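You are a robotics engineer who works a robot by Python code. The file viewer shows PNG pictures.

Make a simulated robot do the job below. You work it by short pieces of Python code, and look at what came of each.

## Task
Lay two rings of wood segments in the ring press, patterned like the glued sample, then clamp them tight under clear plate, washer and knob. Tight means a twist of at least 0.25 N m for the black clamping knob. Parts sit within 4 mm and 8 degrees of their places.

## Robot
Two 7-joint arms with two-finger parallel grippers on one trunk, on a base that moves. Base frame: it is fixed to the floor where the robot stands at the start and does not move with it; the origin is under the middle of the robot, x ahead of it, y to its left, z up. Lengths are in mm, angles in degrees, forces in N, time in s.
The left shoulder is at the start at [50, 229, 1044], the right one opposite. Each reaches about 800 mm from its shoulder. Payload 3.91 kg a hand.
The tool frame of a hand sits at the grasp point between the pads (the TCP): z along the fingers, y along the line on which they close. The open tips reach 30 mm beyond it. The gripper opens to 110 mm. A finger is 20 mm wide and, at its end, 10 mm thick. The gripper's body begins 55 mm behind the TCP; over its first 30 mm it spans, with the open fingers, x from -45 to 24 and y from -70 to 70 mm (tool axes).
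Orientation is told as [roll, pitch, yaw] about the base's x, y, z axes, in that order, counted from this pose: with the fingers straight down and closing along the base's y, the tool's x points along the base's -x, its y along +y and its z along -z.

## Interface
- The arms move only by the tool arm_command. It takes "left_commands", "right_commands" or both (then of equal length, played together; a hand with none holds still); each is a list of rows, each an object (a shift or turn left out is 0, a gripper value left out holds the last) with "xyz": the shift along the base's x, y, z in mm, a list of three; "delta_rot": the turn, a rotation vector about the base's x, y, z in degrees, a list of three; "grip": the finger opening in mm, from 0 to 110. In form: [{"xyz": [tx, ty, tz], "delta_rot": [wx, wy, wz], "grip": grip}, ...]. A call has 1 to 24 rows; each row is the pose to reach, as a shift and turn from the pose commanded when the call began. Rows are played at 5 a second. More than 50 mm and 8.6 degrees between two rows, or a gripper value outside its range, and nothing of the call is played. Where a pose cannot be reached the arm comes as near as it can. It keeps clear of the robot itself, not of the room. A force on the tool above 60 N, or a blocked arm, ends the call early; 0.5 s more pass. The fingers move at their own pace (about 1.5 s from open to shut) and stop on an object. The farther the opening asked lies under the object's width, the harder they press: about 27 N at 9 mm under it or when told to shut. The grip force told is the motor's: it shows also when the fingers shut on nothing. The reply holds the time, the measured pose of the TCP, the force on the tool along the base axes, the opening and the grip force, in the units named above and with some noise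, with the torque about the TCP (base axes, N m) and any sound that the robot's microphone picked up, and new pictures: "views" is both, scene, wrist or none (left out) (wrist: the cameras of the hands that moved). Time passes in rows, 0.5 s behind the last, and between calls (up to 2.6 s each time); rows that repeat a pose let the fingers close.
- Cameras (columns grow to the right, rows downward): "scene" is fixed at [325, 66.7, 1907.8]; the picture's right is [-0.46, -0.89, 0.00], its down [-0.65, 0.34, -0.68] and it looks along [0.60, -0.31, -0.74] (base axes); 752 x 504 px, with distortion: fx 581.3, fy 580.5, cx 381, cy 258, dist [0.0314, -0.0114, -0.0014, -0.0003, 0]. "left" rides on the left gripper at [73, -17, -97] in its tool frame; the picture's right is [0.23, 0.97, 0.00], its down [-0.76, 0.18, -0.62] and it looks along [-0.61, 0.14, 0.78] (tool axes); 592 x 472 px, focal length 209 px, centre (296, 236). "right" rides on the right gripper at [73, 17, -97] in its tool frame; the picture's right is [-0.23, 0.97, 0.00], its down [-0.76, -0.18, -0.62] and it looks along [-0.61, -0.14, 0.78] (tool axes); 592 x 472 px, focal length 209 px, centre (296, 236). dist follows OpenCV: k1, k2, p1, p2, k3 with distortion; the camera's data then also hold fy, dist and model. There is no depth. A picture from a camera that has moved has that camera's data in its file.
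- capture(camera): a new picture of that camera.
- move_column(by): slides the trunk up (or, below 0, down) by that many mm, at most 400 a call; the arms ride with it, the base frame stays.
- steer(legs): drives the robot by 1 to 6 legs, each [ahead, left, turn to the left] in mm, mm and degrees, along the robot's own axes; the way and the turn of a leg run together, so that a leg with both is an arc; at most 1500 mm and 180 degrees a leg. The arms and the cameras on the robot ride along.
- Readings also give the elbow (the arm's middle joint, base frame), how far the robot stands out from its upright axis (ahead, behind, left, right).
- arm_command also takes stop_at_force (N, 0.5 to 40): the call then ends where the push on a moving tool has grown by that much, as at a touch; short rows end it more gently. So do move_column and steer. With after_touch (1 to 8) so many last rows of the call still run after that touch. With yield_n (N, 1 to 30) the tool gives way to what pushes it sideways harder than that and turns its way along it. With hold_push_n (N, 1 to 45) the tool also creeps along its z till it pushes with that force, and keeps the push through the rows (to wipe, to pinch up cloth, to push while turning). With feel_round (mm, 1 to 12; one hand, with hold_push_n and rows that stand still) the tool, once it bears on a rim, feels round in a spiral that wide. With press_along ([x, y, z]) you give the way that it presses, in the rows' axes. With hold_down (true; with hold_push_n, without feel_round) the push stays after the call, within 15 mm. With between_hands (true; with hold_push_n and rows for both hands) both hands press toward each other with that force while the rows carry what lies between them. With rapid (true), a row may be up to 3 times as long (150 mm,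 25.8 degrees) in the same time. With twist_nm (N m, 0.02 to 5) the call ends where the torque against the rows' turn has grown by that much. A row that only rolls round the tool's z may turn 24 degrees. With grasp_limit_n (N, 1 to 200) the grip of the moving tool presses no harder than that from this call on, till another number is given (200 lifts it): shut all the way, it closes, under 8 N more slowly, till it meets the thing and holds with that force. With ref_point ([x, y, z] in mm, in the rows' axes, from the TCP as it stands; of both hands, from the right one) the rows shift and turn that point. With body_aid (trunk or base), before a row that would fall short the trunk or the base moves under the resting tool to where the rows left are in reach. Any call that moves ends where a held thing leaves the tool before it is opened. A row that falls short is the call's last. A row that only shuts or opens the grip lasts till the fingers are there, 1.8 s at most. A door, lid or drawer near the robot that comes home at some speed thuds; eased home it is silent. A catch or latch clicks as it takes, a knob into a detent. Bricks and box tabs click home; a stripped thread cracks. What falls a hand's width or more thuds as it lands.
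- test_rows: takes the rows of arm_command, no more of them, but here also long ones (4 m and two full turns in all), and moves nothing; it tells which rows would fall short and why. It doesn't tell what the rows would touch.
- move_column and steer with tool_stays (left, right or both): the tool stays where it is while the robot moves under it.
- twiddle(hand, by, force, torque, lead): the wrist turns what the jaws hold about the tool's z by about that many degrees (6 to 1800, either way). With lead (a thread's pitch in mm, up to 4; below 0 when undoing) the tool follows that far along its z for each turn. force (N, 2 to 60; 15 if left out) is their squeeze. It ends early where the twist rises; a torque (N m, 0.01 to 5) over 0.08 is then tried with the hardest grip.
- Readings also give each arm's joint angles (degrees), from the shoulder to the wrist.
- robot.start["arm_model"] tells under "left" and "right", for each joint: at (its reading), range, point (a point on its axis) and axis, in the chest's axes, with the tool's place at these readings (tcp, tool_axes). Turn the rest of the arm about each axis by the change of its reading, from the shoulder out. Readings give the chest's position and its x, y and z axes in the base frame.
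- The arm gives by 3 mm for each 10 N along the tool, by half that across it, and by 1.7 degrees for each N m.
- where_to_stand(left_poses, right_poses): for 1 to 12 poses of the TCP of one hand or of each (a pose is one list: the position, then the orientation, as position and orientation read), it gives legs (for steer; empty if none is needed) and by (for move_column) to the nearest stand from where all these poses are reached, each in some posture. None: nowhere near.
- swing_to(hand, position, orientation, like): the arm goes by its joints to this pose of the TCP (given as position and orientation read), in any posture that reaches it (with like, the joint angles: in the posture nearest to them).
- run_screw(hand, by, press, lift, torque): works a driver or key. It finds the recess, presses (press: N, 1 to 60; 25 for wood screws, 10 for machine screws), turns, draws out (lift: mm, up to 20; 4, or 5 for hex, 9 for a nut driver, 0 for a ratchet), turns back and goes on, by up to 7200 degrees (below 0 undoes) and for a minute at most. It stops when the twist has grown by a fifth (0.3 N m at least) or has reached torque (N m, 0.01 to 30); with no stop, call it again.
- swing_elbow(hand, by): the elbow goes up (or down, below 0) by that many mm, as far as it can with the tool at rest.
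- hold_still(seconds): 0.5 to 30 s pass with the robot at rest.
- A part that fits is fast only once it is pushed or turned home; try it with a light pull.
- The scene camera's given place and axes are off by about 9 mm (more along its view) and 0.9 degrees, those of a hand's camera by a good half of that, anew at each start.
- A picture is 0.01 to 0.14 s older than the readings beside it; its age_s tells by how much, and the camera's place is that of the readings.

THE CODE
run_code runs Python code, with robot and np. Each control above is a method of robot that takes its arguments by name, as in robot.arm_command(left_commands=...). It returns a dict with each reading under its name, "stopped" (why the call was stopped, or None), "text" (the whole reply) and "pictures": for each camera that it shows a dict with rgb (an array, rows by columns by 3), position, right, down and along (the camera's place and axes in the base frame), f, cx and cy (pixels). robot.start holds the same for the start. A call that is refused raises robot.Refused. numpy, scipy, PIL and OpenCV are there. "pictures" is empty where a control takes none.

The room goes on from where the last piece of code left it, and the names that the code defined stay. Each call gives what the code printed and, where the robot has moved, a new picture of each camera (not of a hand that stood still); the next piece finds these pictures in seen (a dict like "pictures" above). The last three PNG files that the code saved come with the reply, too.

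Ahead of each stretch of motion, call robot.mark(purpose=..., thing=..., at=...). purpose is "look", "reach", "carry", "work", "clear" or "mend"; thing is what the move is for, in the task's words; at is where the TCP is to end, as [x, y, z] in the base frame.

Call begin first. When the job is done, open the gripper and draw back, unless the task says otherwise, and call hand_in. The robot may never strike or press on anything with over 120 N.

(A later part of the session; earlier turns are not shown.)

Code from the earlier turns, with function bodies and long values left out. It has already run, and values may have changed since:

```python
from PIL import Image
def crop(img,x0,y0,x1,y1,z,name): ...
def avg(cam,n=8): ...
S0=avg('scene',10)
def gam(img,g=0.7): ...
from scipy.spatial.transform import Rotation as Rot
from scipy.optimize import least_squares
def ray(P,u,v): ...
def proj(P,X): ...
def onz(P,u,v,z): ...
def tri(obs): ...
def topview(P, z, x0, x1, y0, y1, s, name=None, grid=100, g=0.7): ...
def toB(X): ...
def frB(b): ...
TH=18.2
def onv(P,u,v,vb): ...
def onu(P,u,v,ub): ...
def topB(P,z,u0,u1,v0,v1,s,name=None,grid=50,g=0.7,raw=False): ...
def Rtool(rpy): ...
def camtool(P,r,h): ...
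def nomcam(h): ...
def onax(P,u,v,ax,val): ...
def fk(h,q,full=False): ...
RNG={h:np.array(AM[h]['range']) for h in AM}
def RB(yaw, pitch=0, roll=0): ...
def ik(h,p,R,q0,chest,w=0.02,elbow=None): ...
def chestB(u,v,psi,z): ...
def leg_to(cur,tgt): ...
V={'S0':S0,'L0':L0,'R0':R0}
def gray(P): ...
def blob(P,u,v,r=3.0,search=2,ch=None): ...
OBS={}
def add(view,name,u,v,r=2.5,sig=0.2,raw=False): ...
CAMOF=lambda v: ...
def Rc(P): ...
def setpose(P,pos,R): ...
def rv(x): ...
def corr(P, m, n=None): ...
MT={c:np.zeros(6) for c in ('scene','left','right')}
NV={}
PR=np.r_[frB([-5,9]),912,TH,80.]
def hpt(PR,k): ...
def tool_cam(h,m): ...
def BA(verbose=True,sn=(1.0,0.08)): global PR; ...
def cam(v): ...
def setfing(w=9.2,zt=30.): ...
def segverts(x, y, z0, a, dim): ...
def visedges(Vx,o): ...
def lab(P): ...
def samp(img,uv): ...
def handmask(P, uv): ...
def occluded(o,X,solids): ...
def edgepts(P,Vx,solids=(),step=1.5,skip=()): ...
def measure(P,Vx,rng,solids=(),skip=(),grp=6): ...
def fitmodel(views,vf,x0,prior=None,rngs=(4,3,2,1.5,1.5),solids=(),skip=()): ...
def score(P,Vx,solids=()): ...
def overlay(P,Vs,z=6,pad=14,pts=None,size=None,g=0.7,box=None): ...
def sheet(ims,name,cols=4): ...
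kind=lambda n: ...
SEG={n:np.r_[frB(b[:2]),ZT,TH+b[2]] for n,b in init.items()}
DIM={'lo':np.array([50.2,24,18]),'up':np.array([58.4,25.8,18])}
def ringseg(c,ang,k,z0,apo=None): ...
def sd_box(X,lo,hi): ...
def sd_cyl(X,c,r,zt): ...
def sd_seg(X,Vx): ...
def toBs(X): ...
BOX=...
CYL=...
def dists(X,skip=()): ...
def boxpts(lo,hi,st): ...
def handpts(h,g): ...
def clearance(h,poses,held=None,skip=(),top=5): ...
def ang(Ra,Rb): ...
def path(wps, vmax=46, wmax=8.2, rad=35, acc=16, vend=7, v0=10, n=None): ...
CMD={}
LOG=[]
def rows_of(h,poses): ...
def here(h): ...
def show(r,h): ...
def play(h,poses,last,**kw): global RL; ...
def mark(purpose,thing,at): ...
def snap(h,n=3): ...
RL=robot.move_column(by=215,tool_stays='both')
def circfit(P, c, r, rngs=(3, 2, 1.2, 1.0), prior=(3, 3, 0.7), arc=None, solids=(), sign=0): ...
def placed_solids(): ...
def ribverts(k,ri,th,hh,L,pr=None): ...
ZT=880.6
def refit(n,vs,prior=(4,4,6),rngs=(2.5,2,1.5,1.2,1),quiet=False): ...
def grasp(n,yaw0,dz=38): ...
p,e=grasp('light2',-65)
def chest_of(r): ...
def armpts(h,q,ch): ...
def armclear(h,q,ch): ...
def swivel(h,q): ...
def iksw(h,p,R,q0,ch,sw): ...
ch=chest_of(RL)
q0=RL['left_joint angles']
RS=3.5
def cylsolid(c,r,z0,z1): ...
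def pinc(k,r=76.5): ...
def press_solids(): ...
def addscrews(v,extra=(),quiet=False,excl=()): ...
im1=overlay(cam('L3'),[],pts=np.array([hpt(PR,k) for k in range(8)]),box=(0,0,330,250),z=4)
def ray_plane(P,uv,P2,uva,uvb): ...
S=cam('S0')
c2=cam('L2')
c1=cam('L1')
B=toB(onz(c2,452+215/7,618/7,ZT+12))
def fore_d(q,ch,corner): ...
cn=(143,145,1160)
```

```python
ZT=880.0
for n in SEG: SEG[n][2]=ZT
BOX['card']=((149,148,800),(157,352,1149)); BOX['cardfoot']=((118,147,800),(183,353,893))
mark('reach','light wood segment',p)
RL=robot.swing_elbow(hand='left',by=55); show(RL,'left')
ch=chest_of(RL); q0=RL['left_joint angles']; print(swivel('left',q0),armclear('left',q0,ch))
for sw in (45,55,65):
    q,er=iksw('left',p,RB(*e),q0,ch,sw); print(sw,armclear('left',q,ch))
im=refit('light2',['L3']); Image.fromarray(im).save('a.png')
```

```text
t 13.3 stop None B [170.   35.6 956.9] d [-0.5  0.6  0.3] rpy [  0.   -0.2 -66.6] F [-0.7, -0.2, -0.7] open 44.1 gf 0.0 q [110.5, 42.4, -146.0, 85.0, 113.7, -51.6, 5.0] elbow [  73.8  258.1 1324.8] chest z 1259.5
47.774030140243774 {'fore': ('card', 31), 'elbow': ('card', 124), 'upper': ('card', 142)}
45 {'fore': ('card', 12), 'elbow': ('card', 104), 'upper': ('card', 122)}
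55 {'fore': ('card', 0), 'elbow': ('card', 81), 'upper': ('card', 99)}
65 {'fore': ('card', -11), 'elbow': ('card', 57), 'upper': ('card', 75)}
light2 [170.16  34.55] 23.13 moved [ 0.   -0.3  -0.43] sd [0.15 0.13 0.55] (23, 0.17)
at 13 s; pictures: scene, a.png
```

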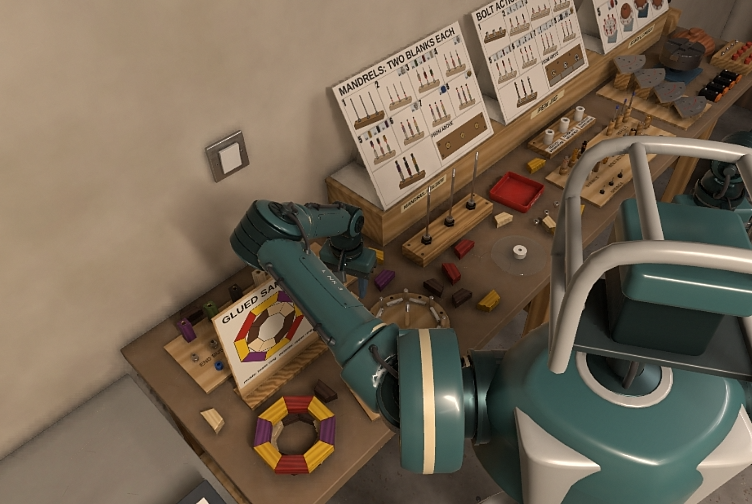

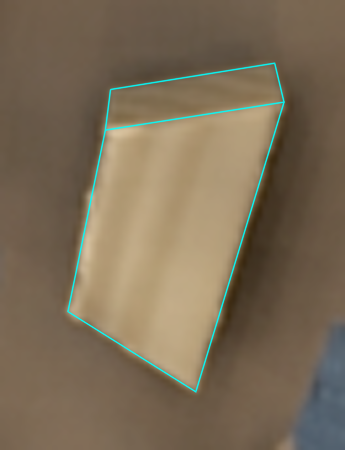

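```python
def toolpose(v):
    P=cam(v); h=CAMOF(v); C=tool_cam(h,MT[h]); R=Rc(P)@Rc(C).T; return P['position']-R@C['position'],R
def cmderr(v):
    p,R=toolpose(v); c=V[v]['cmd']; return p-c['p'],Rot.from_matrix(R@RB(*c['e']).T).as_rotvec(degrees=True)
with np.printoptions(precision=2): print([cmderr(v) for v in('L2','L3')])
def grasp(n,yaw0,pitch=0,tip=8.,roll=0,off=(0,0)):
    x=SEG[n]; y=x[3]-TH-90; y+=180*round((yaw0-y)/180); e=np.array([y,pitch,roll]); R=RB(*e)
    G=np.r_[x[:2],x[2]+tip+5+10*abs(np.sin(np.radians(pitch)))]+RB(y)@[off[0],off[1],0]
    return G-R@[0,0,25],e
def closerows(ps,g,n=1): return ps+[(ps[-1][0],ps[-1][1],g)]*n
p,e=grasp('light2',-65,-6)
p=p-np.array([0,0.3,0.3])
ps,last=path([here('left'),(p+[0,0,14],e,42,10),(p,e,40)],vmax=25,vend=4)
print(len(ps),clearance('left',ps))
ps=closerows(ps,13,2); last[6]=13
play('left',ps,last); v=snap('left')
print(swivel('left',RL['left_joint angles']),armclear('left',RL['left_joint angles'],chest_of(RL)))
crop(gam(V[v]['rgb']),230,130,370,270,8,'a.png')
```

```text
[(array([ 1.12, -1.32,  0.62]), array([-0.17,  0.29,  0.01])), (array([ 0.56, -1.36,  1.02]), array([-0.29,  0.04, -0.18]))]
4 [('board', (6.4, 2)), ('bench', (7.7, 3)), ('light2', (7.8, 3)), ('press', (17.1, 2)), ('pins', (28.2, 1))]
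t 15.4 stop None B [169.5  32.7 920.8] d [-1.8  0.3  2.2] rpy [ -0.2   5.9 -66.7] F [0.4, 1.0, -0.1] open 22.8 gf 26.7 q [98.9, 40.2, -136.9, 75.9, 110.7, -58.6, 3.9] elbow [  79.3  237.8 1284.3] chest z 1261.4
   >> left joints allow a turn about the tool's z of: [170.0, -170.0]
view L4
51.6763414417975 {'fore': ('card', 16), 'elbow': ('card', 84), 'upper': ('card', 102)}
at 15 s; pictures: scene, left, a.png
```

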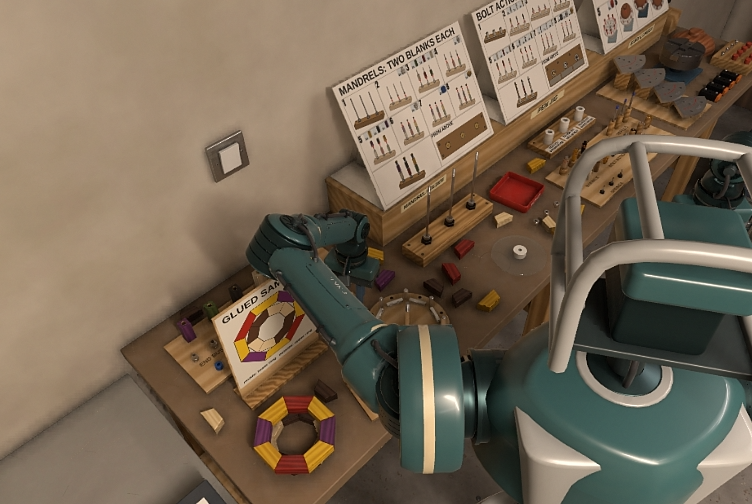

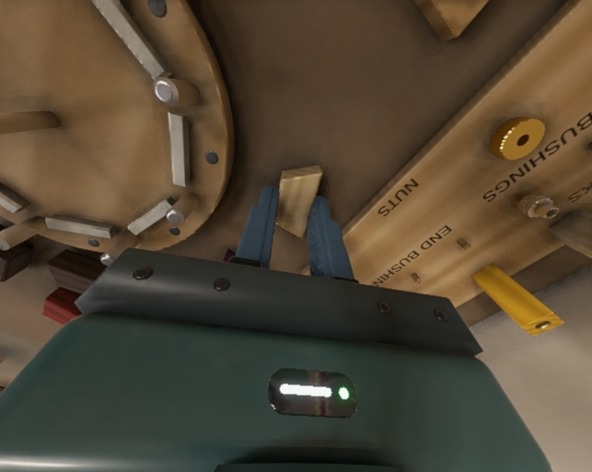

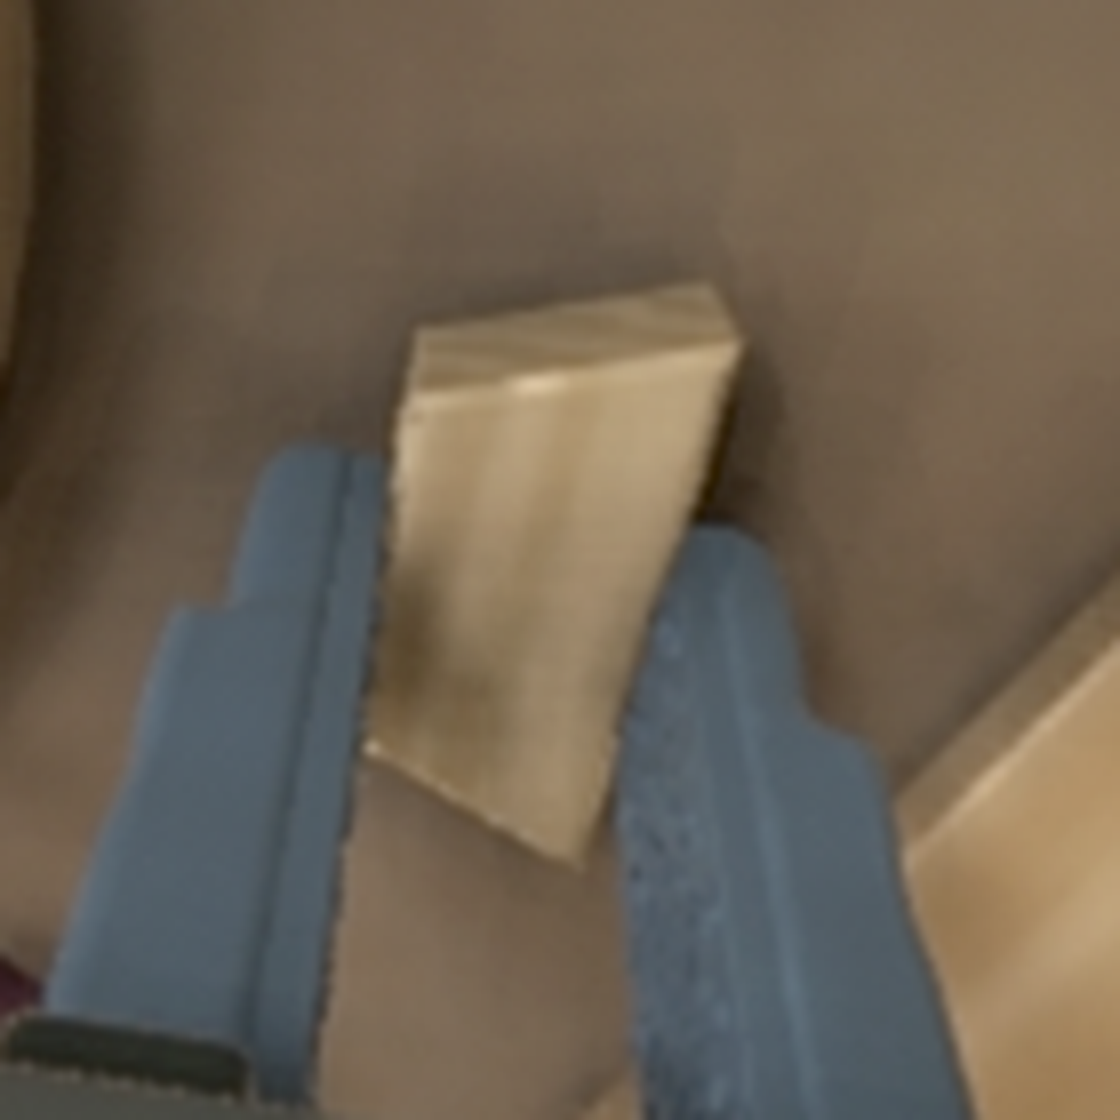

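```python
addscrews('L4'); BA(1)
with np.printoptions(precision=2): print([cmderr(v) for v in('L2','L3','L4')])
P=cam('L4')
x,sd,q=fitmodel([cam(v) for v in('S0','L1','L2','L3')],lambda x:segverts(*x[:4],x[4:]),np.r_[SEG['light2'],DIM['lo']],prior=[10,10,10,10,5,5,5],rngs=(2,1.5,1.2,1))
with np.printoptions(precision=2): print('multi',toB(x[:3]),x[3]-TH,x[4:],sd,q)
x,sd,q=fitmodel([P],lambda x:segverts(*x[:4],DIM['lo']),SEG['light2'],prior=[10,10,10,10],rngs=(3,2,1.5,1.2,1))
with np.printoptions(precision=2): print('free z',toB(x[:3]),x[3]-TH,sd,q)
im=refit('light2',['L4']); Image.fromarray(im).save('a.png')
def inhand(n,v):
    p,R=toolpose(v); x=SEG[n]; Rs=Rot.from_euler('z',x[3],degrees=True).as_matrix()
    return R.T@(x[:3]-p),R.T@Rs    # bottom centre and axes of the segment in the tool frame
HELD=inhand('light2','L4')
with np.printoptions(precision=3): print(HELD)
```

```text
L4 {0: [-2.3, 1.25, 3.68, 0.09, np.float64(1.0)], 7: [-2.49, 2.01, 3.56, 0.15, np.float64(0.79)]}
scene [-6.9  -3.62  4.5   0.7  -0.7   0.41] +- [4.73 4.16 3.57 0.18 0.21 0.16]
left [ 1.05  1.48 -1.89 -0.38  0.24 -0.1 ] +- [0.41 0.45 0.67 0.13 0.11 0.12]
right [-1.16  1.06  7.14  0.24 -0.27 -0.17] +- [0.53 0.63 0.6  0.23 0.16 0.14]
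press [ 978.72 -312.49  896.27   18.24   82.57] [ 35.01  -1.5  896.27] +- [0.7  0.63 1.07 0.13 0.23] cost 20.9
[(array([ 0.67, -1.14,  0.22]), array([-0.16,  0.3 ,  0.01])), (array([-0.03, -1.14,  0.62]), array([-0.28,  0.05, -0.18])), (array([ 0.19, -1.93,  1.34]), array([-0.1 , -0.02,  0.18]))]
multi [169.77  34.85 879.69] 23.410260933905025 [50.68 24.22 17.61] [0.18 0.1  0.45 0.39 0.28 0.18 0.44] (65, 0.08)
free z [168.25  34.79 880.89] 23.284054922555537 [0.17 0.13 0.48 0.33] (23, 0.08)
light2 [168.44  34.56] 23.27 moved [-1.64 -0.53  0.14] sd [0.11 0.12 0.42] (22, 0.1)
(array([ 0.958, -0.202, 40.262]), array([[-0.001,  0.995,  0.103],
       [ 1.   ,  0.001, -0.001],
       [-0.001,  0.103, -0.995]]))
at 15 s; pictures: a.png
```

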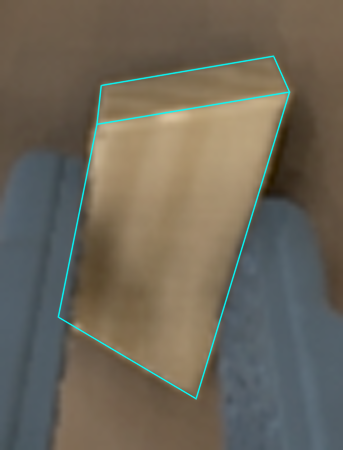

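```python
def eul(R):
    y,p_,r=Rot.from_matrix(R@np.diag([-1.,1,-1])).as_euler('ZYX',degrees=True); return np.array([y-TH,-p_,r])
def near(e,e0): e=np.array(e,float); e[0]+=360*round((e0[0]-e[0])/360); return e
ROUT={'lo':61.7,'up':71.5}
def slot(k,kd,dr=0,dt=0,dz=0):
    a=PR[3]+45*k+(22.5 if kd=='lo' else 0); n=np.array([np.cos(np.radians(a)),np.sin(np.radians(a))]); t=np.array([-n[1],n[0]])
    return np.r_[PR[:2]+n*(ROUT[kd]-DIM[kd][1]/2+dr)+t*dt,PR[2]+(0 if kd=='lo' else DIM['lo'][2])+dz,a]
def tool_for(x,held,e0):
    R=Rot.from_euler('z',x[3],degrees=True).as_matrix()@held[1].T; return x[:3]-R@held[0],near(eul(R),e0)
def heldverts(n,held): return segverts(0,0,0,0,DIM[kind(n)])@held[1].T+held[0]
def heldpts(n,held):
    Vx=heldverts(n,held); return np.concatenate([Vx[i]+np.linspace(0,1,9)[:,None]*(Vx[j]-Vx[i]) for i in range(8) for j in range(i+1,8)])
ERR={'left':np.array([0.1,-1.4,0.8])}
def armcheck(h,ps,sw=None):
    q=np.array(RL[h+'_joint angles']); ch=chest_of(RL); sw=swivel(h,q) if sw is None else sw; worst={}; er=0; Q=[]
    for p,R,g in ps[::2]+[ps[-1]]:
        q,e_=iksw(h,p,R,q,ch,sw); er=max(er,e_); Q.append(q)
        for k,(n,d) in armclear(h,q,ch).items():
            if k not in worst or d<worst[k][1]: worst[k]=(n,d)
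    return 'arm',worst,'ikerr',er,'q end',q.round(0),'sw',round(swivel(h,q))
n='light2'; h='left'; CUR=n; seg0=SEG.pop(n)
pt,et=tool_for(slot(0,'lo',dz=13),HELD,CMD[h]['e']); pt=pt-ERR[h]
p0,e0,g=here(h)
ps,last=path([here(h),(p0+[0,0,62],e0,g,25),(pt+[0,0,32],et,g,20),(pt,et,g)],vmax=36)
print(len(ps),et,clearance(h,ps,heldpts(n,HELD),skip=('bench',)),armcheck(h,ps))
mark('carry','light wood segment',pt-[0,0,13])
play(h,ps,last); v=snap(h)
```

```text
8 [-67.4  -5.9  -0. ] [('pins', (4.2, 7)), ('press', (12.2, 7)), ('board', (18.2, 0)), ('rod', (24.0, 7)), ('card', (36.3, 0))] ('arm', {'fore': ('card', 20), 'elbow': ('card', 88), 'upper': ('card', 106)}, 'ikerr', 0, 'q end', array([ 108.,   38., -140.,   95.,  106.,  -56.,   22.]), 'sw', 52)
t 17.4 stop None B [ 83.6  13.4 948.3] d [ 0.4 -0.8 -0.1] rpy [ -0.1   5.7 -67.2] F [1.4, -0.8, 0.3] open 22.8 gf 27.2 q [99.3, 44.9, -125.3, 95.7, 97.1, -66.0, 24.2] elbow [  83.   259.4 1282. ] chest z 1256.1
   >> left joints allow a turn about the tool's z of: [190.0, -150.0]
view L5
at 17 s; pictures: scene, left
```

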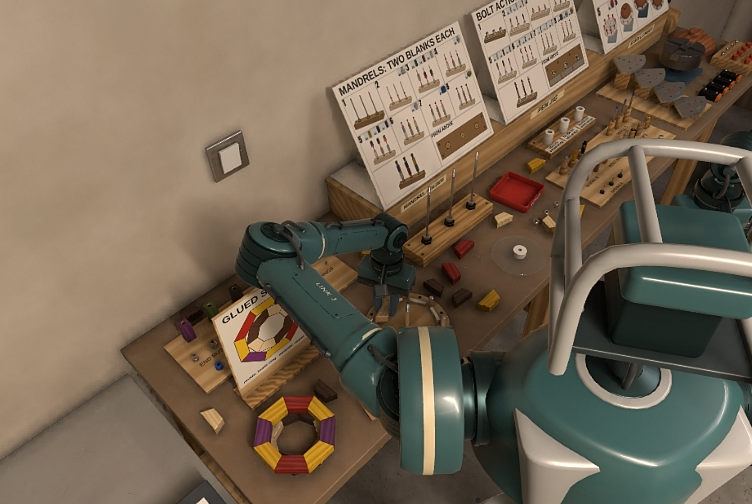

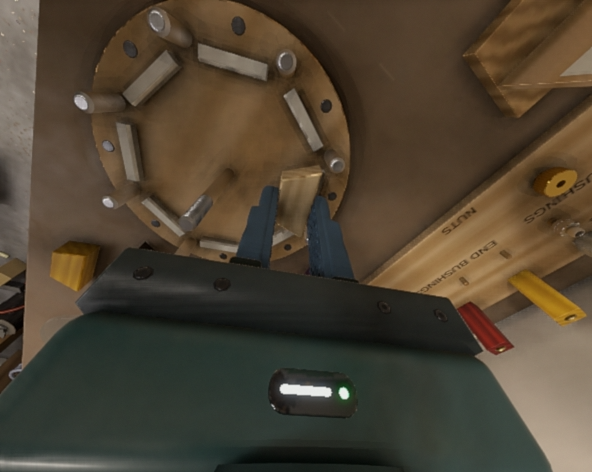

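```python
import inspect,time
def circfit(P,c,r,rngs=(3,2,1.2,1.0),prior=(3,3,0.7),arc=None,solids=(),sign=0,ch=2):
    x=np.r_[c[:2],r]; x0=x.copy(); A=np.radians(np.arange(0,360,15) if arc is None else arc); H,W=P['rgb'].shape[:2]
    pt=lambda x,a:np.c_[x[0]+x[2]*np.cos(a),x[1]+x[2]*np.sin(a),np.full(len(a),c[2])]
    for rg in rngs:
        X=pt(x,A); uv=proj(P,X); t=proj(P,pt(x,A+0.01))-uv; n=np.c_[t[:,1],-t[:,0]]; n/=np.linalg.norm(n,axis=1)[:,None]
        n*=np.sign(((uv-proj(P,np.r_[x[:2],c[2]]))*n).sum(1))[:,None]
        ok=(uv[:,0]>2.5)&(uv[:,0]<W-2.5)&(uv[:,1]>2.5)&(uv[:,1]<H-2.5)&~handmask(P,uv)&~occluded(P['position'],X,solids)
        if ok.sum()<0.45*len(A): return None
        ds=np.arange(-rg-.75,rg+.76,.25); pr=samp(lab(P),uv[:,None]+ds[None,:,None]*n[:,None]); dd=pr[:,4:]-pr[:,:-4]
        g=np.linalg.norm(dd,axis=2); d=ds[2:-2]
        if sign: g=g*(np.sign(dd[...,ch])==sign)
        k=np.clip((g*np.exp(-.5*(d/rg)**2)).argmax(1),1,len(d)-2); I=np.arange(len(A))
        for _ in range(2): k=np.clip(k+(g[I,k+1]>g[I,k])*1-(g[I,k-1]>g[I,k])*1,1,len(d)-2)
        den=g[I,k-1]-2*g[I,k]+g[I,k+1]; off=d[k]+np.clip(np.where(den<-1e-6,.125*(g[I,k-1]-g[I,k+1])/np.minimum(den,-1e-6),0),-.25,.25)
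        tg=uv+off[:,None]*n; w=np.minimum(1,g[I,k]/5)*ok
        sol=least_squares(lambda x:np.r_[((proj(P,pt(x,A))-tg)*n).sum(1)*w/.3,(x-x0)/np.array(prior)],x,loss='cauchy',f_scale=max(1,rg*.8)); x=sol.x
    e=np.abs(sol.fun[:len(A)][ok])*.3
    return x,float(np.median(e)),float(ok.mean()),float(np.median(g[I,k][ok]))
def locate(v,sn=(1.0,0.12)):
    # per-view pose from the screws alone, calibration fixed
    L=[(int(n[1]),uv,sg) for (w,n),(uv,sg) in OBS.items() if w==v and n[0]=='h' and n!='hub']
    P0=corr(V[v],MT[CAMOF(v)])
    if not L: NV[v]=np.zeros(6); return
    X=np.array([hpt(PR,k) for k,_,_ in L]); U=np.array([u for _,u,_ in L]); SG=np.array([s_ for _,_,s_ in L])[:,None]
    f=lambda n:np.r_[((proj(corr(P0,np.zeros(6),n),X)-U)/SG).ravel(),n/np.r_[[sn[0]]*3,[sn[1]]*3]]
    sol=least_squares(f,np.zeros(6),loss='soft_l1',f_scale=2); NV[v]=sol.x
    return np.sqrt(np.diag(np.linalg.inv(sol.jac.T@sol.jac))),float(np.abs(sol.fun[:-6].reshape(-1,2)*SG).max())
def worldheld(v,n,held):
    p,R=toolpose(v); return heldverts(n,held)@R.T+p
ex=[worldheld('L5','light2',HELD)]
addscrews('L5',ex); locate('L5'); addscrews('L5',ex); addscrews('L4'); addscrews('L3'); addscrews('L2')
t0=time.time(); BA(2); print(time.time()-t0)
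with np.printoptions(precision=2): print([cmderr(v) for v in('L2','L3','L4','L5')])
P=cam('L5')
im=overlay(P,[worldheld('L5','light2',HELD)]+[ribverts(k,62.3,8,6,38) for k in range(8)],pts=np.array([hpt(PR,k) for k in range(8)]+[np.r_[pinc(k),PR[2]+25] for k in range(8)]),box=(70,0,360,270),z=4.5); Image.fromarray(im).save('a.png')
crop(gam(P['rgb']),110,10,340,190,6,'b.png')
```

```text
L5 {0: [-2.06, 1.21, 3.52, 0.08, 1.0], 1: [-1.69, 0.97, 3.68, 0.08, 1.0], 2: [-1.3, 1.11, 3.75, 0.12, 1.0], 3: [-0.93, 1.6, 3.72, 0.14, 1.0], 4: [-1.29, 2.07, 3.17, 0.12, 1.0], 5: [-1.66, 2.79, 3.57, 0.05, 0.92], 7: [-2.52, 1.8, 3.41, 0.09, 1.0]}
L5 {0: [0.14, 0.06, 3.54, 0.07, 1.0], 1: [-0.01, 0.0, 3.71, 0.07, 1.0], 2: [-0.05, -0.03, 3.79, 0.08, 1.0], 3: [0.08, -0.0, 3.75, 0.16, 1.0], 4: [-0.13, -0.05, 3.19, 0.11, 1.0], 5: [-0.01, 0.36, 3.59, 0.07, 1.0], 7: [-0.11, 0.1, 3.43, 0.1, 1.0]}
L4 {0: [-0.04, 0.01, 3.73, 0.1, 1.0], 7: [0.19, 0.0, 3.49, 0.2, 1.0]}
L3 {0: [0.05, -0.13, 3.58, 0.11, 1.0], 1: [-0.04, -0.03, 3.8, 0.06, 1.0], 6: [-0.07, 0.22, 3.59, 0.06, 1.0], 7: [0.08, 0.14, 3.4, 0.12, 1.0]}
L2 {0: [0.15, -0.06, 3.38, 0.13, 1.0], 1: [0.01, 0.05, 3.53, 0.06, 1.0], 4: [-0.16, 0.09, 3.76, 0.11, 1.0], 5: [-0.02, 0.22, 3.48, 0.06, 1.0], 7: [-0.11, -0.03, 3.25, 0.07, 1.0]}
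scene [-7.28 -3.32  3.85  0.69 -0.69  0.38] +- [4.75 4.14 3.54 0.18 0.21 0.16]
left [ 1.13  1.46 -1.95 -0.39  0.22 -0.13] +- [0.37 0.39 0.67 0.1  0.1  0.11]
right [-1.17  1.08  7.14  0.25 -0.26 -0.2 ] +- [0.53 0.63 0.6  0.23 0.16 0.14]
press [ 978.41 -312.27  896.02   18.25   82.6 ] [ 34.78  -1.2  896.02] +- [0.63 0.58 0.99 0.13 0.23] cost 26.4
hub [ -15.31 -341.57  910.9 ]
knob [ 10.66 158.76 908.52]
m1 [ 142.21 -171.46  910.09]
m2 [ 186.89 -171.67  910.03]
m3 [ 138.41 -412.37  917.67]
L0 [-0.6  -0.06 -0.91  0.06  0.11 -0.05]
L1 [-0.42  0.8   0.02  0.03  0.    0.07]
L2 [-0.38 -0.32 -0.9  -0.02  0.01  0.06]
L3 [-0.43  0.46  0.82 -0.05 -0.   -0.02]
L4 [ 1.29 -0.33  0.34 -0.02 -0.02 -0.03]
L5 [ 1.18 -0.71  1.04 -0.06 -0.03  0.01]
R1 [-0.45  0.1  -0.41 -0.01  0.03  0.02]
S0 {'h0': [-0.0, -0.1], 'h1': [0.1, -0.1], 'h2': [0.1, -0.0], 'h3': [-0.1, 0.1], 'h4': [0.0, 0.1], 'h5': [-0.0, 0.0], 'h6': [-0.0, 0.2], 'h7': [0.0, -0.0], 'knob': [-0.0, -0.0], 'hub': [-0.0, -0.3], 'm1': [0.0, 0.1], 'm2': [-0.1, -0.1], 'm3': [0.0, 0.1]}
L1 {'h0': [-0.1, -0.1], 'h1': [-0.0, -0.1], 'h2': [0.0, -0.1], 'h3': [-0.0, -0.0], 'h4': [-0.0, 0.1], 'h5': [-0.0, 0.1], 'h6': [0.0, -0.0], 'h7': [0.1, 0.1], 'knob': [-0.0, -0.0], 'hub': [0.1, -0.2], 'm1': [0.0, 0.1], 'm2': [-0.1, -0.2], 'm3': [-0.0, 0.4]}
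L0 {'hub': [0.0, -0.6]}
R1 {'h5': [0.0, -0.0], 'h6': [-0.1, -0.1], 'm1': [-0.0, -0.1], 'm2': [0.0, 0.1]}
L2 {'h0': [0.0, -0.2], 'h1': [-0.0, -0.0], 'h4': [0.1, 0.1], 'h5': [-0.2, -0.0], 'h7': [0.0, 0.0]}
L3 {'h0': [0.1, -0.2], 'h1': [0.1, 0.0], 'h6': [-0.0, 0.2], 'h7': [-0.2, 0.0]}
L4 {'h0': [0.1, 0.1], 'h7': [-0.1, -0.0]}
L5 {'h0': [-0.1, -0.1], 'h1': [-0.0, -0.0], 'h2': [0.1, 0.1], 'h3': [-0.1, -0.2], 'h4': [0.3, 0.1], 'h5': [-0.2, 0.2], 'h7': [-0.0, 0.1]}
Fleft [[0.1, -0.2], [-0.1, 0.3], [-0.4, -0.3], [-0.0, 0.2]]
Fright [[0.0, 0.1], [-0.1, -0.7], [-0.0, 0.2], [0.2, 0.8]]
0.9178361892700195
[(array([ 0.43, -0.9 ,  0.02]), array([-0.16,  0.31,  0.05])), (array([-0.32, -0.89,  0.36]), array([-0.26,  0.06, -0.19])), (array([-0.14, -1.85,  0.81]), array([-0.1 , -0.02,  0.14])), (array([ 0.8 , -1.2 ,  0.58]), array([-0.16, -0.09,  0.24]))]
at 17 s; pictures: a.png, b.png
```

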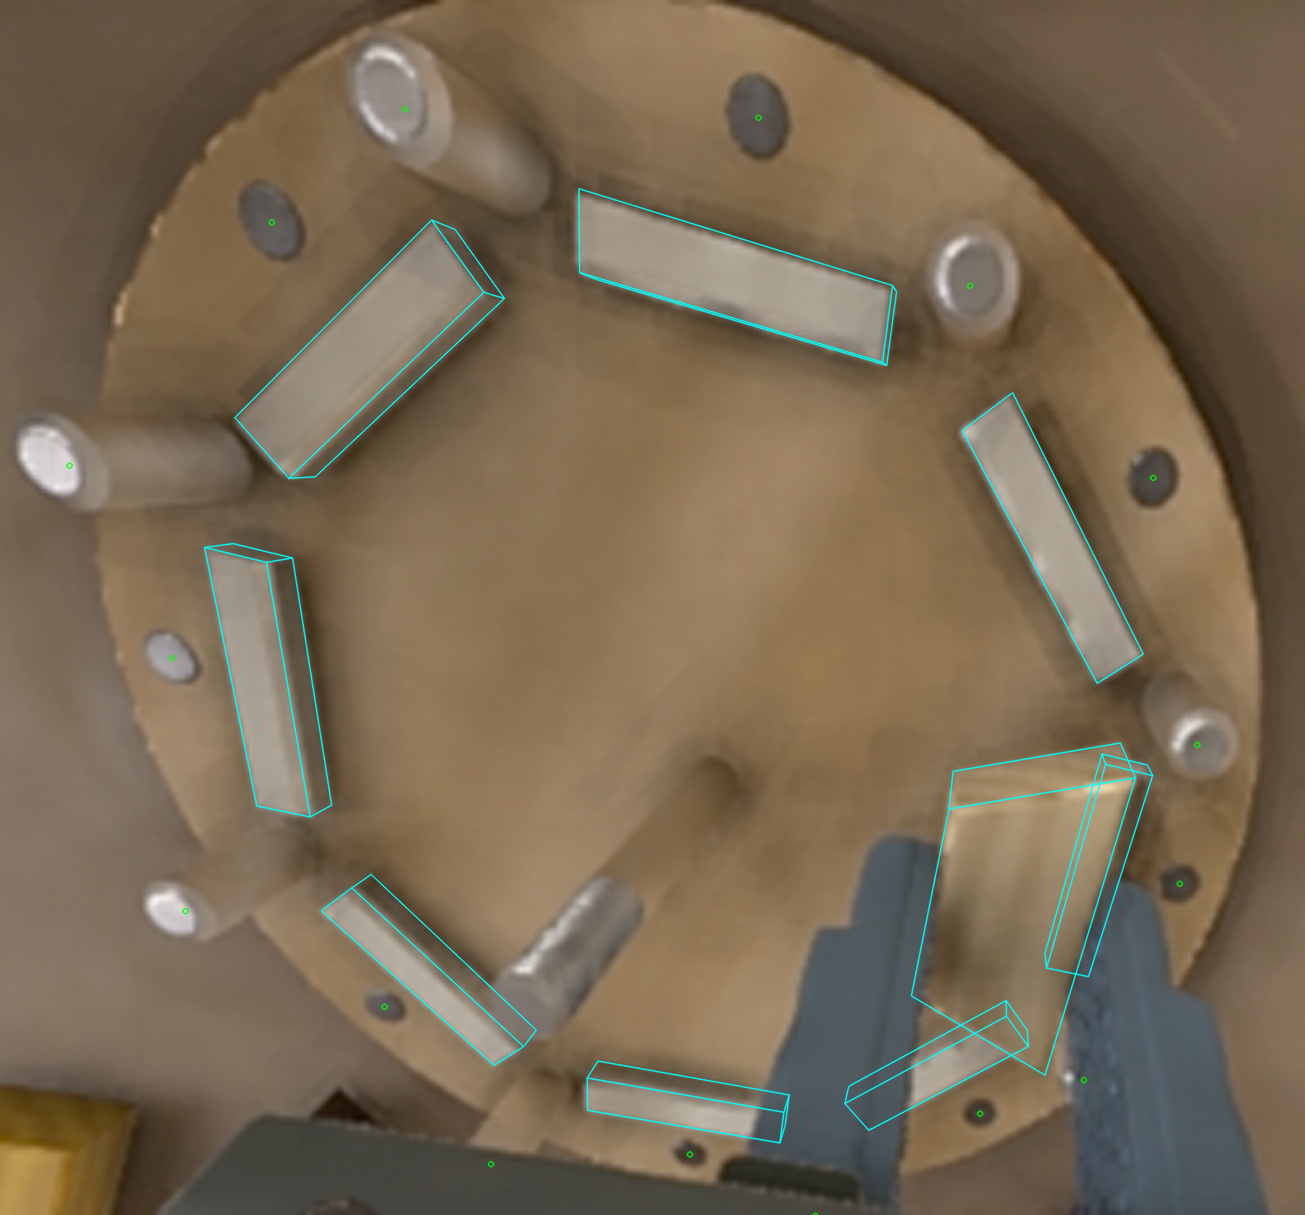

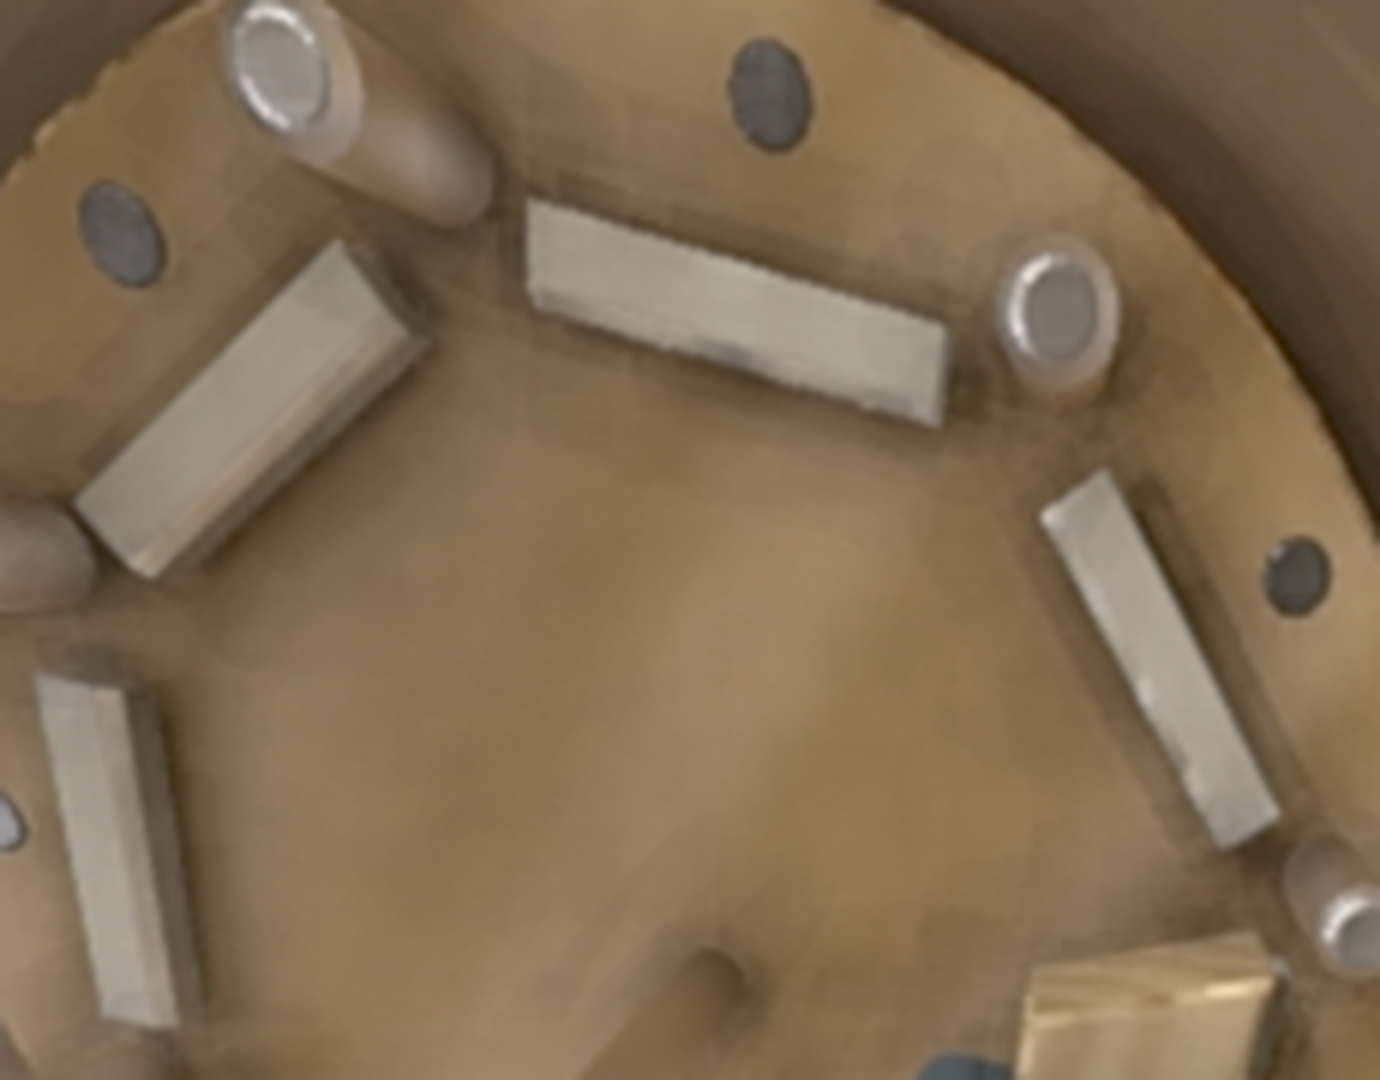

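```python
def cmd_for(v,x,held,h):
    # commanded pose that brings the held part to x, using the hand's error seen in view v
    p,R=toolpose(v); c=V[v]['cmd']; Rc0=RB(*c['e'])
    Rd=Rot.from_euler('z',x[3],degrees=True).as_matrix()@held[1].T; pd=x[:3]-Rd@held[0]
    return c['p']+(pd-p), near(eul(Rd@R.T@Rc0),c['e'])
x,sd,q=fitmodel([cam('L5')],lambda x:ribverts(2,*x),[62.3,8,6,38],prior=[1,1,1,1],rngs=(1.5,1,1)); print(x,sd,q)
HELD=None
SEG['light2']=seg0; refit('light2',['L4']); HELD=inhand('light2','L4'); SEG.pop('light2'); print(HELD[0])
pt,et=cmd_for('L5',slot(0,'lo',dz=-0.3),HELD,'left'); print(pt-CMD[h]['p'],et-CMD[h]['e'])
g=CMD[h]['g']
ps=[(pt+[0,0,dz],RB(*et),g) for dz in(8,4,1.5,0)]
play(h,ps,np.r_[pt,et,g]); print(RL['left_torque']); v=snap(h)
addscrews(v,[worldheld(v,'light2',HELD)],quiet=True); locate(v); addscrews(v,[worldheld(v,'light2',HELD)]); print(locate(v))
def report(v,n,held,k):
    p,R=toolpose(v); c=R@held[0]+p; Rs=R@held[1]; x=slot(k,kind(n)); a=np.radians(x[3]); d=c-x[:3]
    with np.printoptions(precision=2): print(n,'dr,dt,dz',np.array([d[0]*np.cos(a)+d[1]*np.sin(a),-d[0]*np.sin(a)+d[1]*np.cos(a),d[2]]),'rot',Rot.from_matrix(Rot.from_euler('z',-a).as_matrix()@Rs).as_rotvec(degrees=True),'cmderr',cmderr(v)[0])
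report(v,'light2',HELD,0)
im=overlay(cam(v),[worldheld(v,'light2',HELD),ribverts(0,62.3,8,6,38)],size=900,pad=30); Image.fromarray(im).save('a.png')
```

```text
[62.2  7.6  7.1 38. ] [0.1 0.1 1.  0.7] (29, 0.11)
light2 [168.05  34.87] 23.27 moved [-0.46  0.17  0.  ] sd [0.1  0.1  0.36] (22, 0.07)
[ 1.2 -0.2 39.7]
[ -0.9  -0.1 -13.9] [-0.2 -0.2  0. ]
t 18.5 stop None B [ 83.   13.1 937.9] d [ 0.8 -1.2  3.3] rpy [ -0.2   6.1 -67.7] F [-1.1, 1.2, 4.2] open 22.8 gf 26.5 q [97.6, 44.2, -125.3, 94.7, 96.6, -65.3, 23.7] elbow [  84.3  254.6 1275.8] chest z 1256.2
   >> left joints allow a turn about the tool's z of: [190.0, -150.0]
[0.0, -0.04, 0.04]
view L6
L6 {0: [0.16, 0.03, 3.5, 0.1, 1.0], 1: [-0.02, -0.03, 3.63, 0.08, 1.0], 2: [-0.05, -0.01, 3.78, 0.11, 1.0], 3: [0.09, 0.04, 3.82, 0.1, 1.0], 4: [-0.17, -0.13, 3.16, 0.12, 1.0], 5: [0.03, 0.14, 3.7, 0.1, 1.0], 7: [-0.09, 0.02, 3.54, 0.08, 1.0]}
(array([0.3, 0.2, 0.2, 0.1, 0.1, 0. ]), 0.38031328275909004)
light2 dr,dt,dz [-0.47  0.4   1.96] rot [ 0.16  0.19 -0.21] cmderr [ 0.35 -1.21  2.82]
at 19 s; pictures: scene, left, a.png
```

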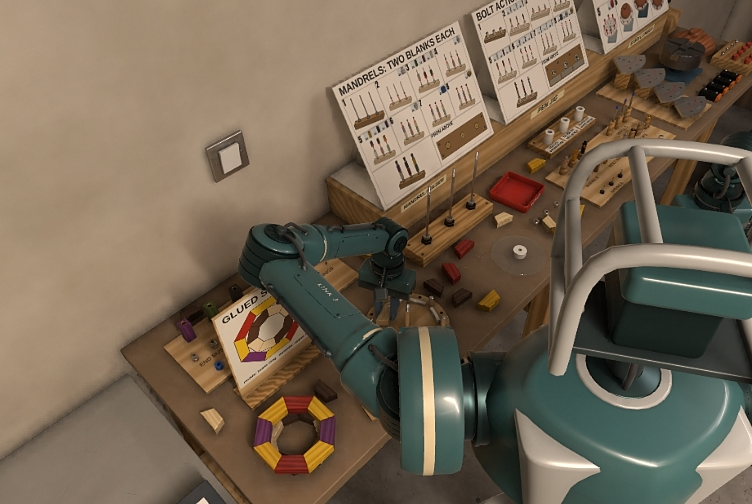

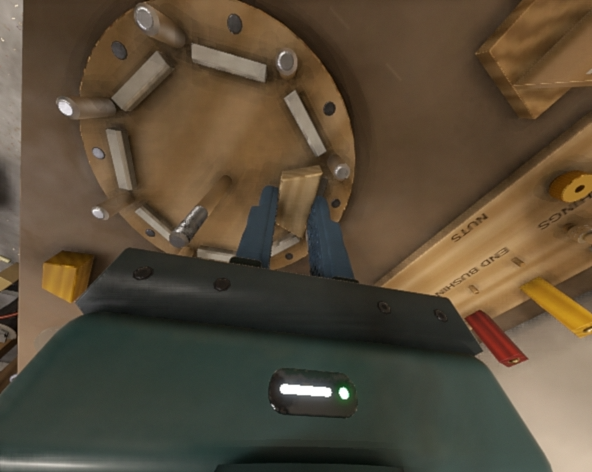

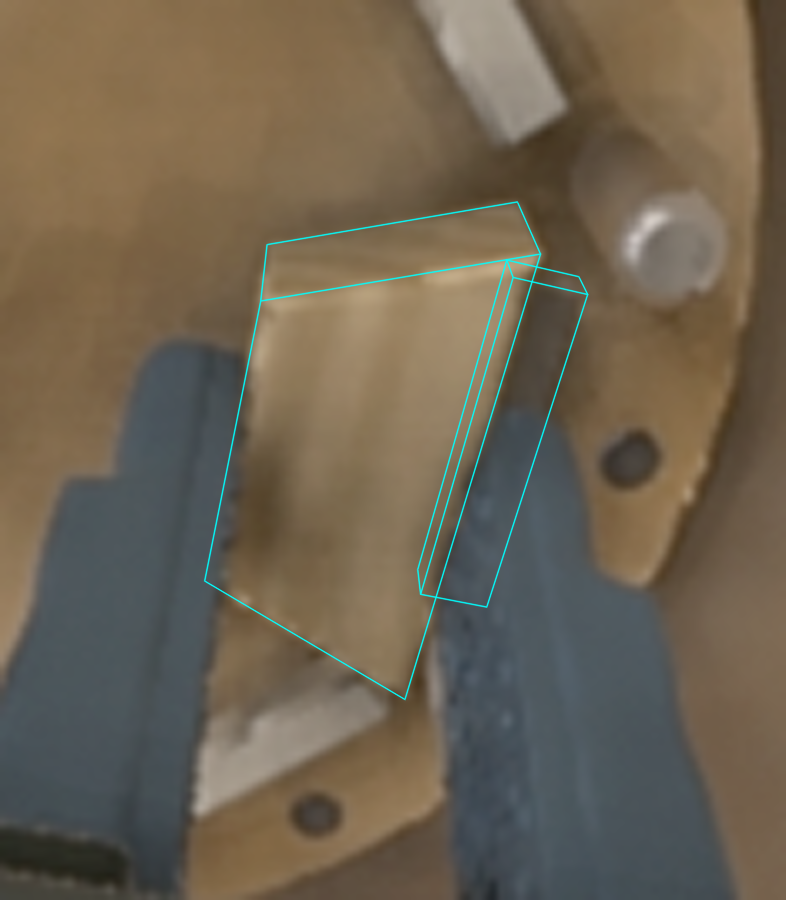

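```python
BA(0)
Ps=[cam(v) for v in('L2','L3','L4','L5','L6')]
sol=[cylsolid(pinc(k),5,PR[2],PR[2]+27) for k in range(8)]+[cylsolid(PR,4,PR[2],PR[2]+78)]
with np.printoptions(precision=2):
    for k in range(1,7):
        x,sd,q=fitmodel(Ps,lambda x:ribverts(k,*x),[62.3,8,7,38],prior=[1,1,2,1],rngs=(1.5,1,1),solids=sol,skip=[(6,7)]); print(k,x,sd,q)
    x0=slot(0,'lo',dz=1)
    for v in('L6',):
        x,sd,q=fitmodel([cam(v)],lambda x:segverts(*x[:4],DIM['lo']),x0,prior=[5,5,5,5],rngs=(2,1.5,1.2,1)); print('seg free z',x-slot(0,'lo'),sd,q)
    # pin tops
    for k in range(8):
        ob=[]
        for v in('L2','L3','L4','L5','L6'):
            P=cam(v); f=circfit(P,np.r_[pinc(k,77.3),PR[2]+26.5],3.3,prior=(2,2,0.3),rngs=(2,1.2,1))
            if f and f[2]>0.9: ob.append((P,*proj(P,np.r_[f[0][:2],PR[2]+26.5])[0]))
        if len(ob)>2:
            X,e=tri(ob); d=X-PR[:3]; print('pin',k,np.hypot(*d[:2]).round(2),(np.degrees(np.arctan2(d[1],d[0]))-PR[3]-45*k+180)%360-180,d[2].round(2),np.abs(e).max())
crop(gam(V['L6']['rgb']),90,40,190,200,8,'a.png')
crop(gam(V['L4']['rgb']),120,60,250,260,7,'b.png')
```

```text
1 [62.47  7.28  7.11 38.02] [0.16 0.17 0.18 0.15] (79, 0.1)
2 [62.24  7.49  7.18 37.86] [0.04 0.06 0.42 0.21] (54, 0.06)
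3 [62.04  7.68  6.9  38.06] [0.04 0.08 0.17 0.14] (56, 0.09)
4 [62.05  7.87  6.52 37.88] [0.06 0.15 0.21 0.19] (51, 0.05)
5 [61.44  8.47  6.65 37.84] [0.12 0.24 0.22 0.16] (60, 0.07)
6 [61.85  7.72  6.69 38.02] [0.08 0.2  0.21 0.27] (64, 0.12)
seg free z [-0.57 -0.05  1.97 -0.07] [0.18 0.16 0.54 0.54] (24, 0.05)
pin 0 77.07 0.340219290553307 27.09 0.7
pin 1 77.16 0.020919346119939064 27.23 1.1
pin 2 76.9 -0.16344049941733374 27.97 0.6
pin 4 77.25 0.12307463953834485 26.78 0.4
pin 5 78.54 0.045085578508178514 25.42 0.2
at 19 s; pictures: a.png, b.png
```

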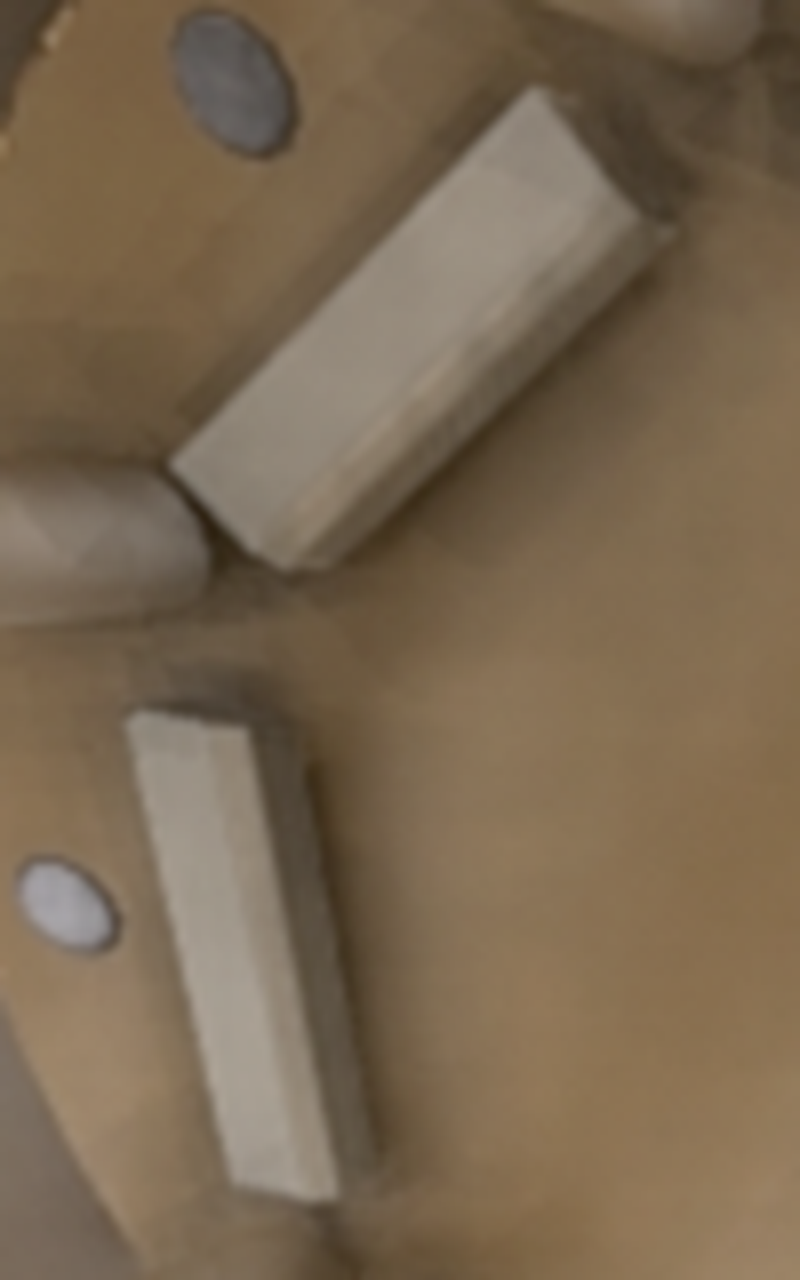

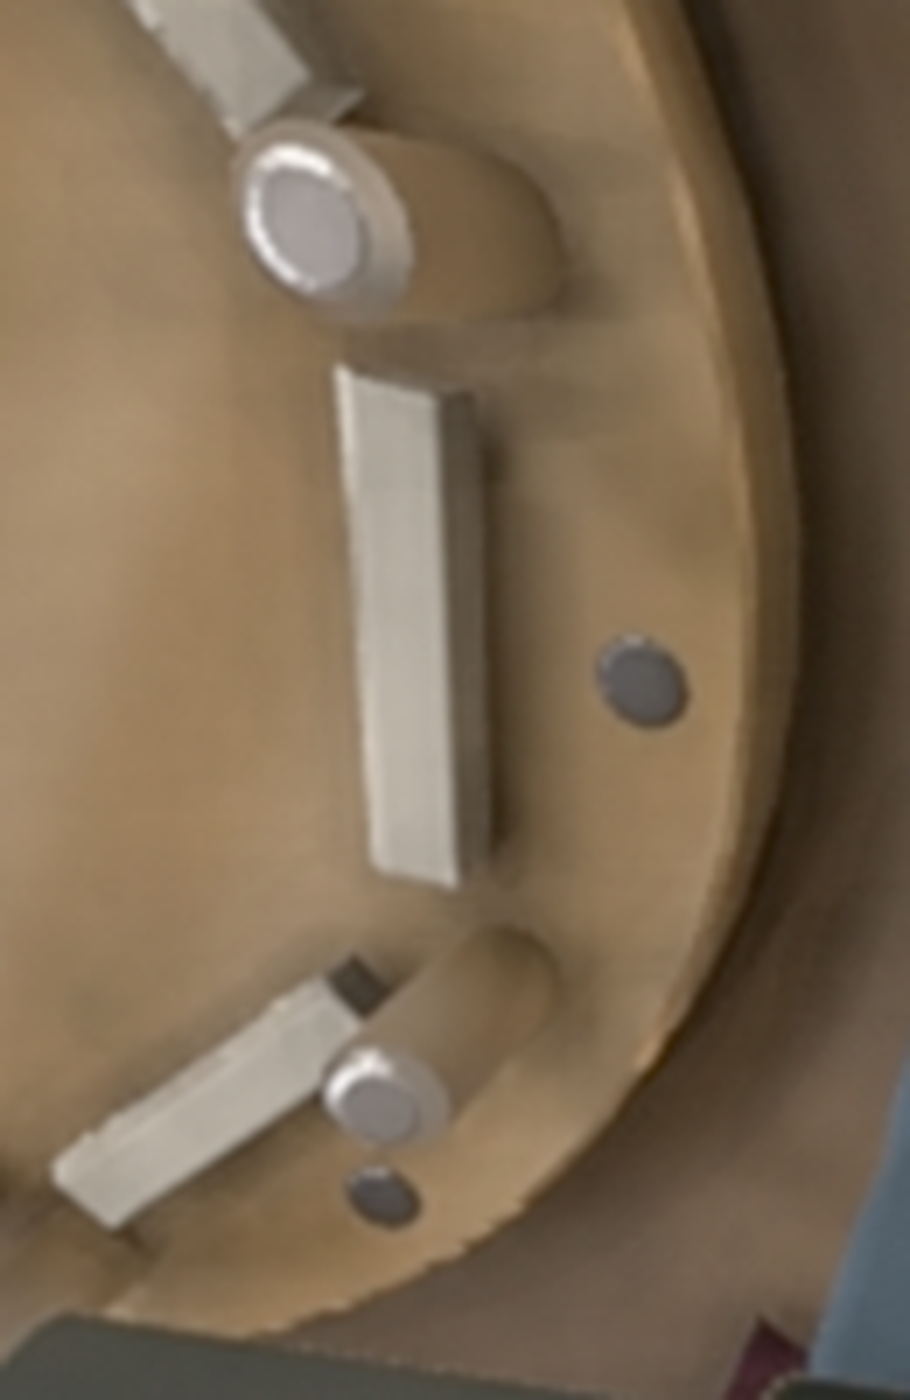

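```python
def press_solids(): return [ribverts(k,62.1,7.7,7,38) for k in range(8)]+[cylsolid(pinc(k,77.1),5,PR[2],PR[2]+27) for k in range(8)]+[cylsolid(PR,4,PR[2],PR[2]+78)]
_d0=dists
def dists(X,skip=()):
    D=_d0(X,skip)
    if 'pins' in D: D['pins']=min(sd_cyl(X,pinc(k,77.1),5,PR[2]+27.5).min() for k in range(8))
    return D
SEG['light2']=slot(0,'lo',dr=-0.5,dt=0.2); DONE={'light2':0}
for m in('dark3','dark2','yellow2','red1'): refit(m,['S0','L1','R1','L2','L3'])
def release(h,g,lift=50,up=1.0):
    p0,e0,_=here(h)
    return [(p0+[0,0,up],RB(*e0),g)]*2,(p0+[0,0,up],e0,g)
n='dark3'
p,e=grasp(n,-97); p=p-ERR[h]
rel,w0=release(h,34)
ps,last=path([w0,(w0[0]+[0,0,42],w0[1],34,20),(frB([85,-70,985]),(-80,-3,0),38),(p+[0,0,60],e,40,25),(p+[0,0,30],e,40)],vmax=40)
print(len(ps),clearance(h,ps),armcheck(h,ps))
```

```text
dark3 [   4.68 -146.1 ] 172.3 moved [-0.42 -1.05 -1.13] sd [0.11 0.2  0.4 ] (65, 0.16)
dark2 [  65.68 -129.93] 90.5 moved [-0.11 -0.92 -1.  ] sd [0.17 0.21 0.79] (51, 0.19)
yellow2 [ -51.29 -179.41] -0.37 moved [-0.23 -0.86 -0.38] sd [0.11 0.26 0.36] (61, 0.3)
red1 [  64.78 -189.76] 65.77 moved [ 0.05 -1.34 -0.02] sd [0.36 0.26 0.95] (38, 0.15)
9 [('light2', (3.9, 0)), ('pins', (12.9, 0)), ('rod', (13.2, 1)), ('press', (18.7, 0)), ('dark3', (20.7, 8))] ('arm', {'fore': ('card', 50), 'elbow': ('card', 80), 'upper': ('card', 98)}, 'ikerr', 0, 'q end', array([  95.,   18., -120.,   79.,  101.,  -63.,    4.]), 'sw', 64)
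at 19 s; pictures: none, as the robot has not moved
```

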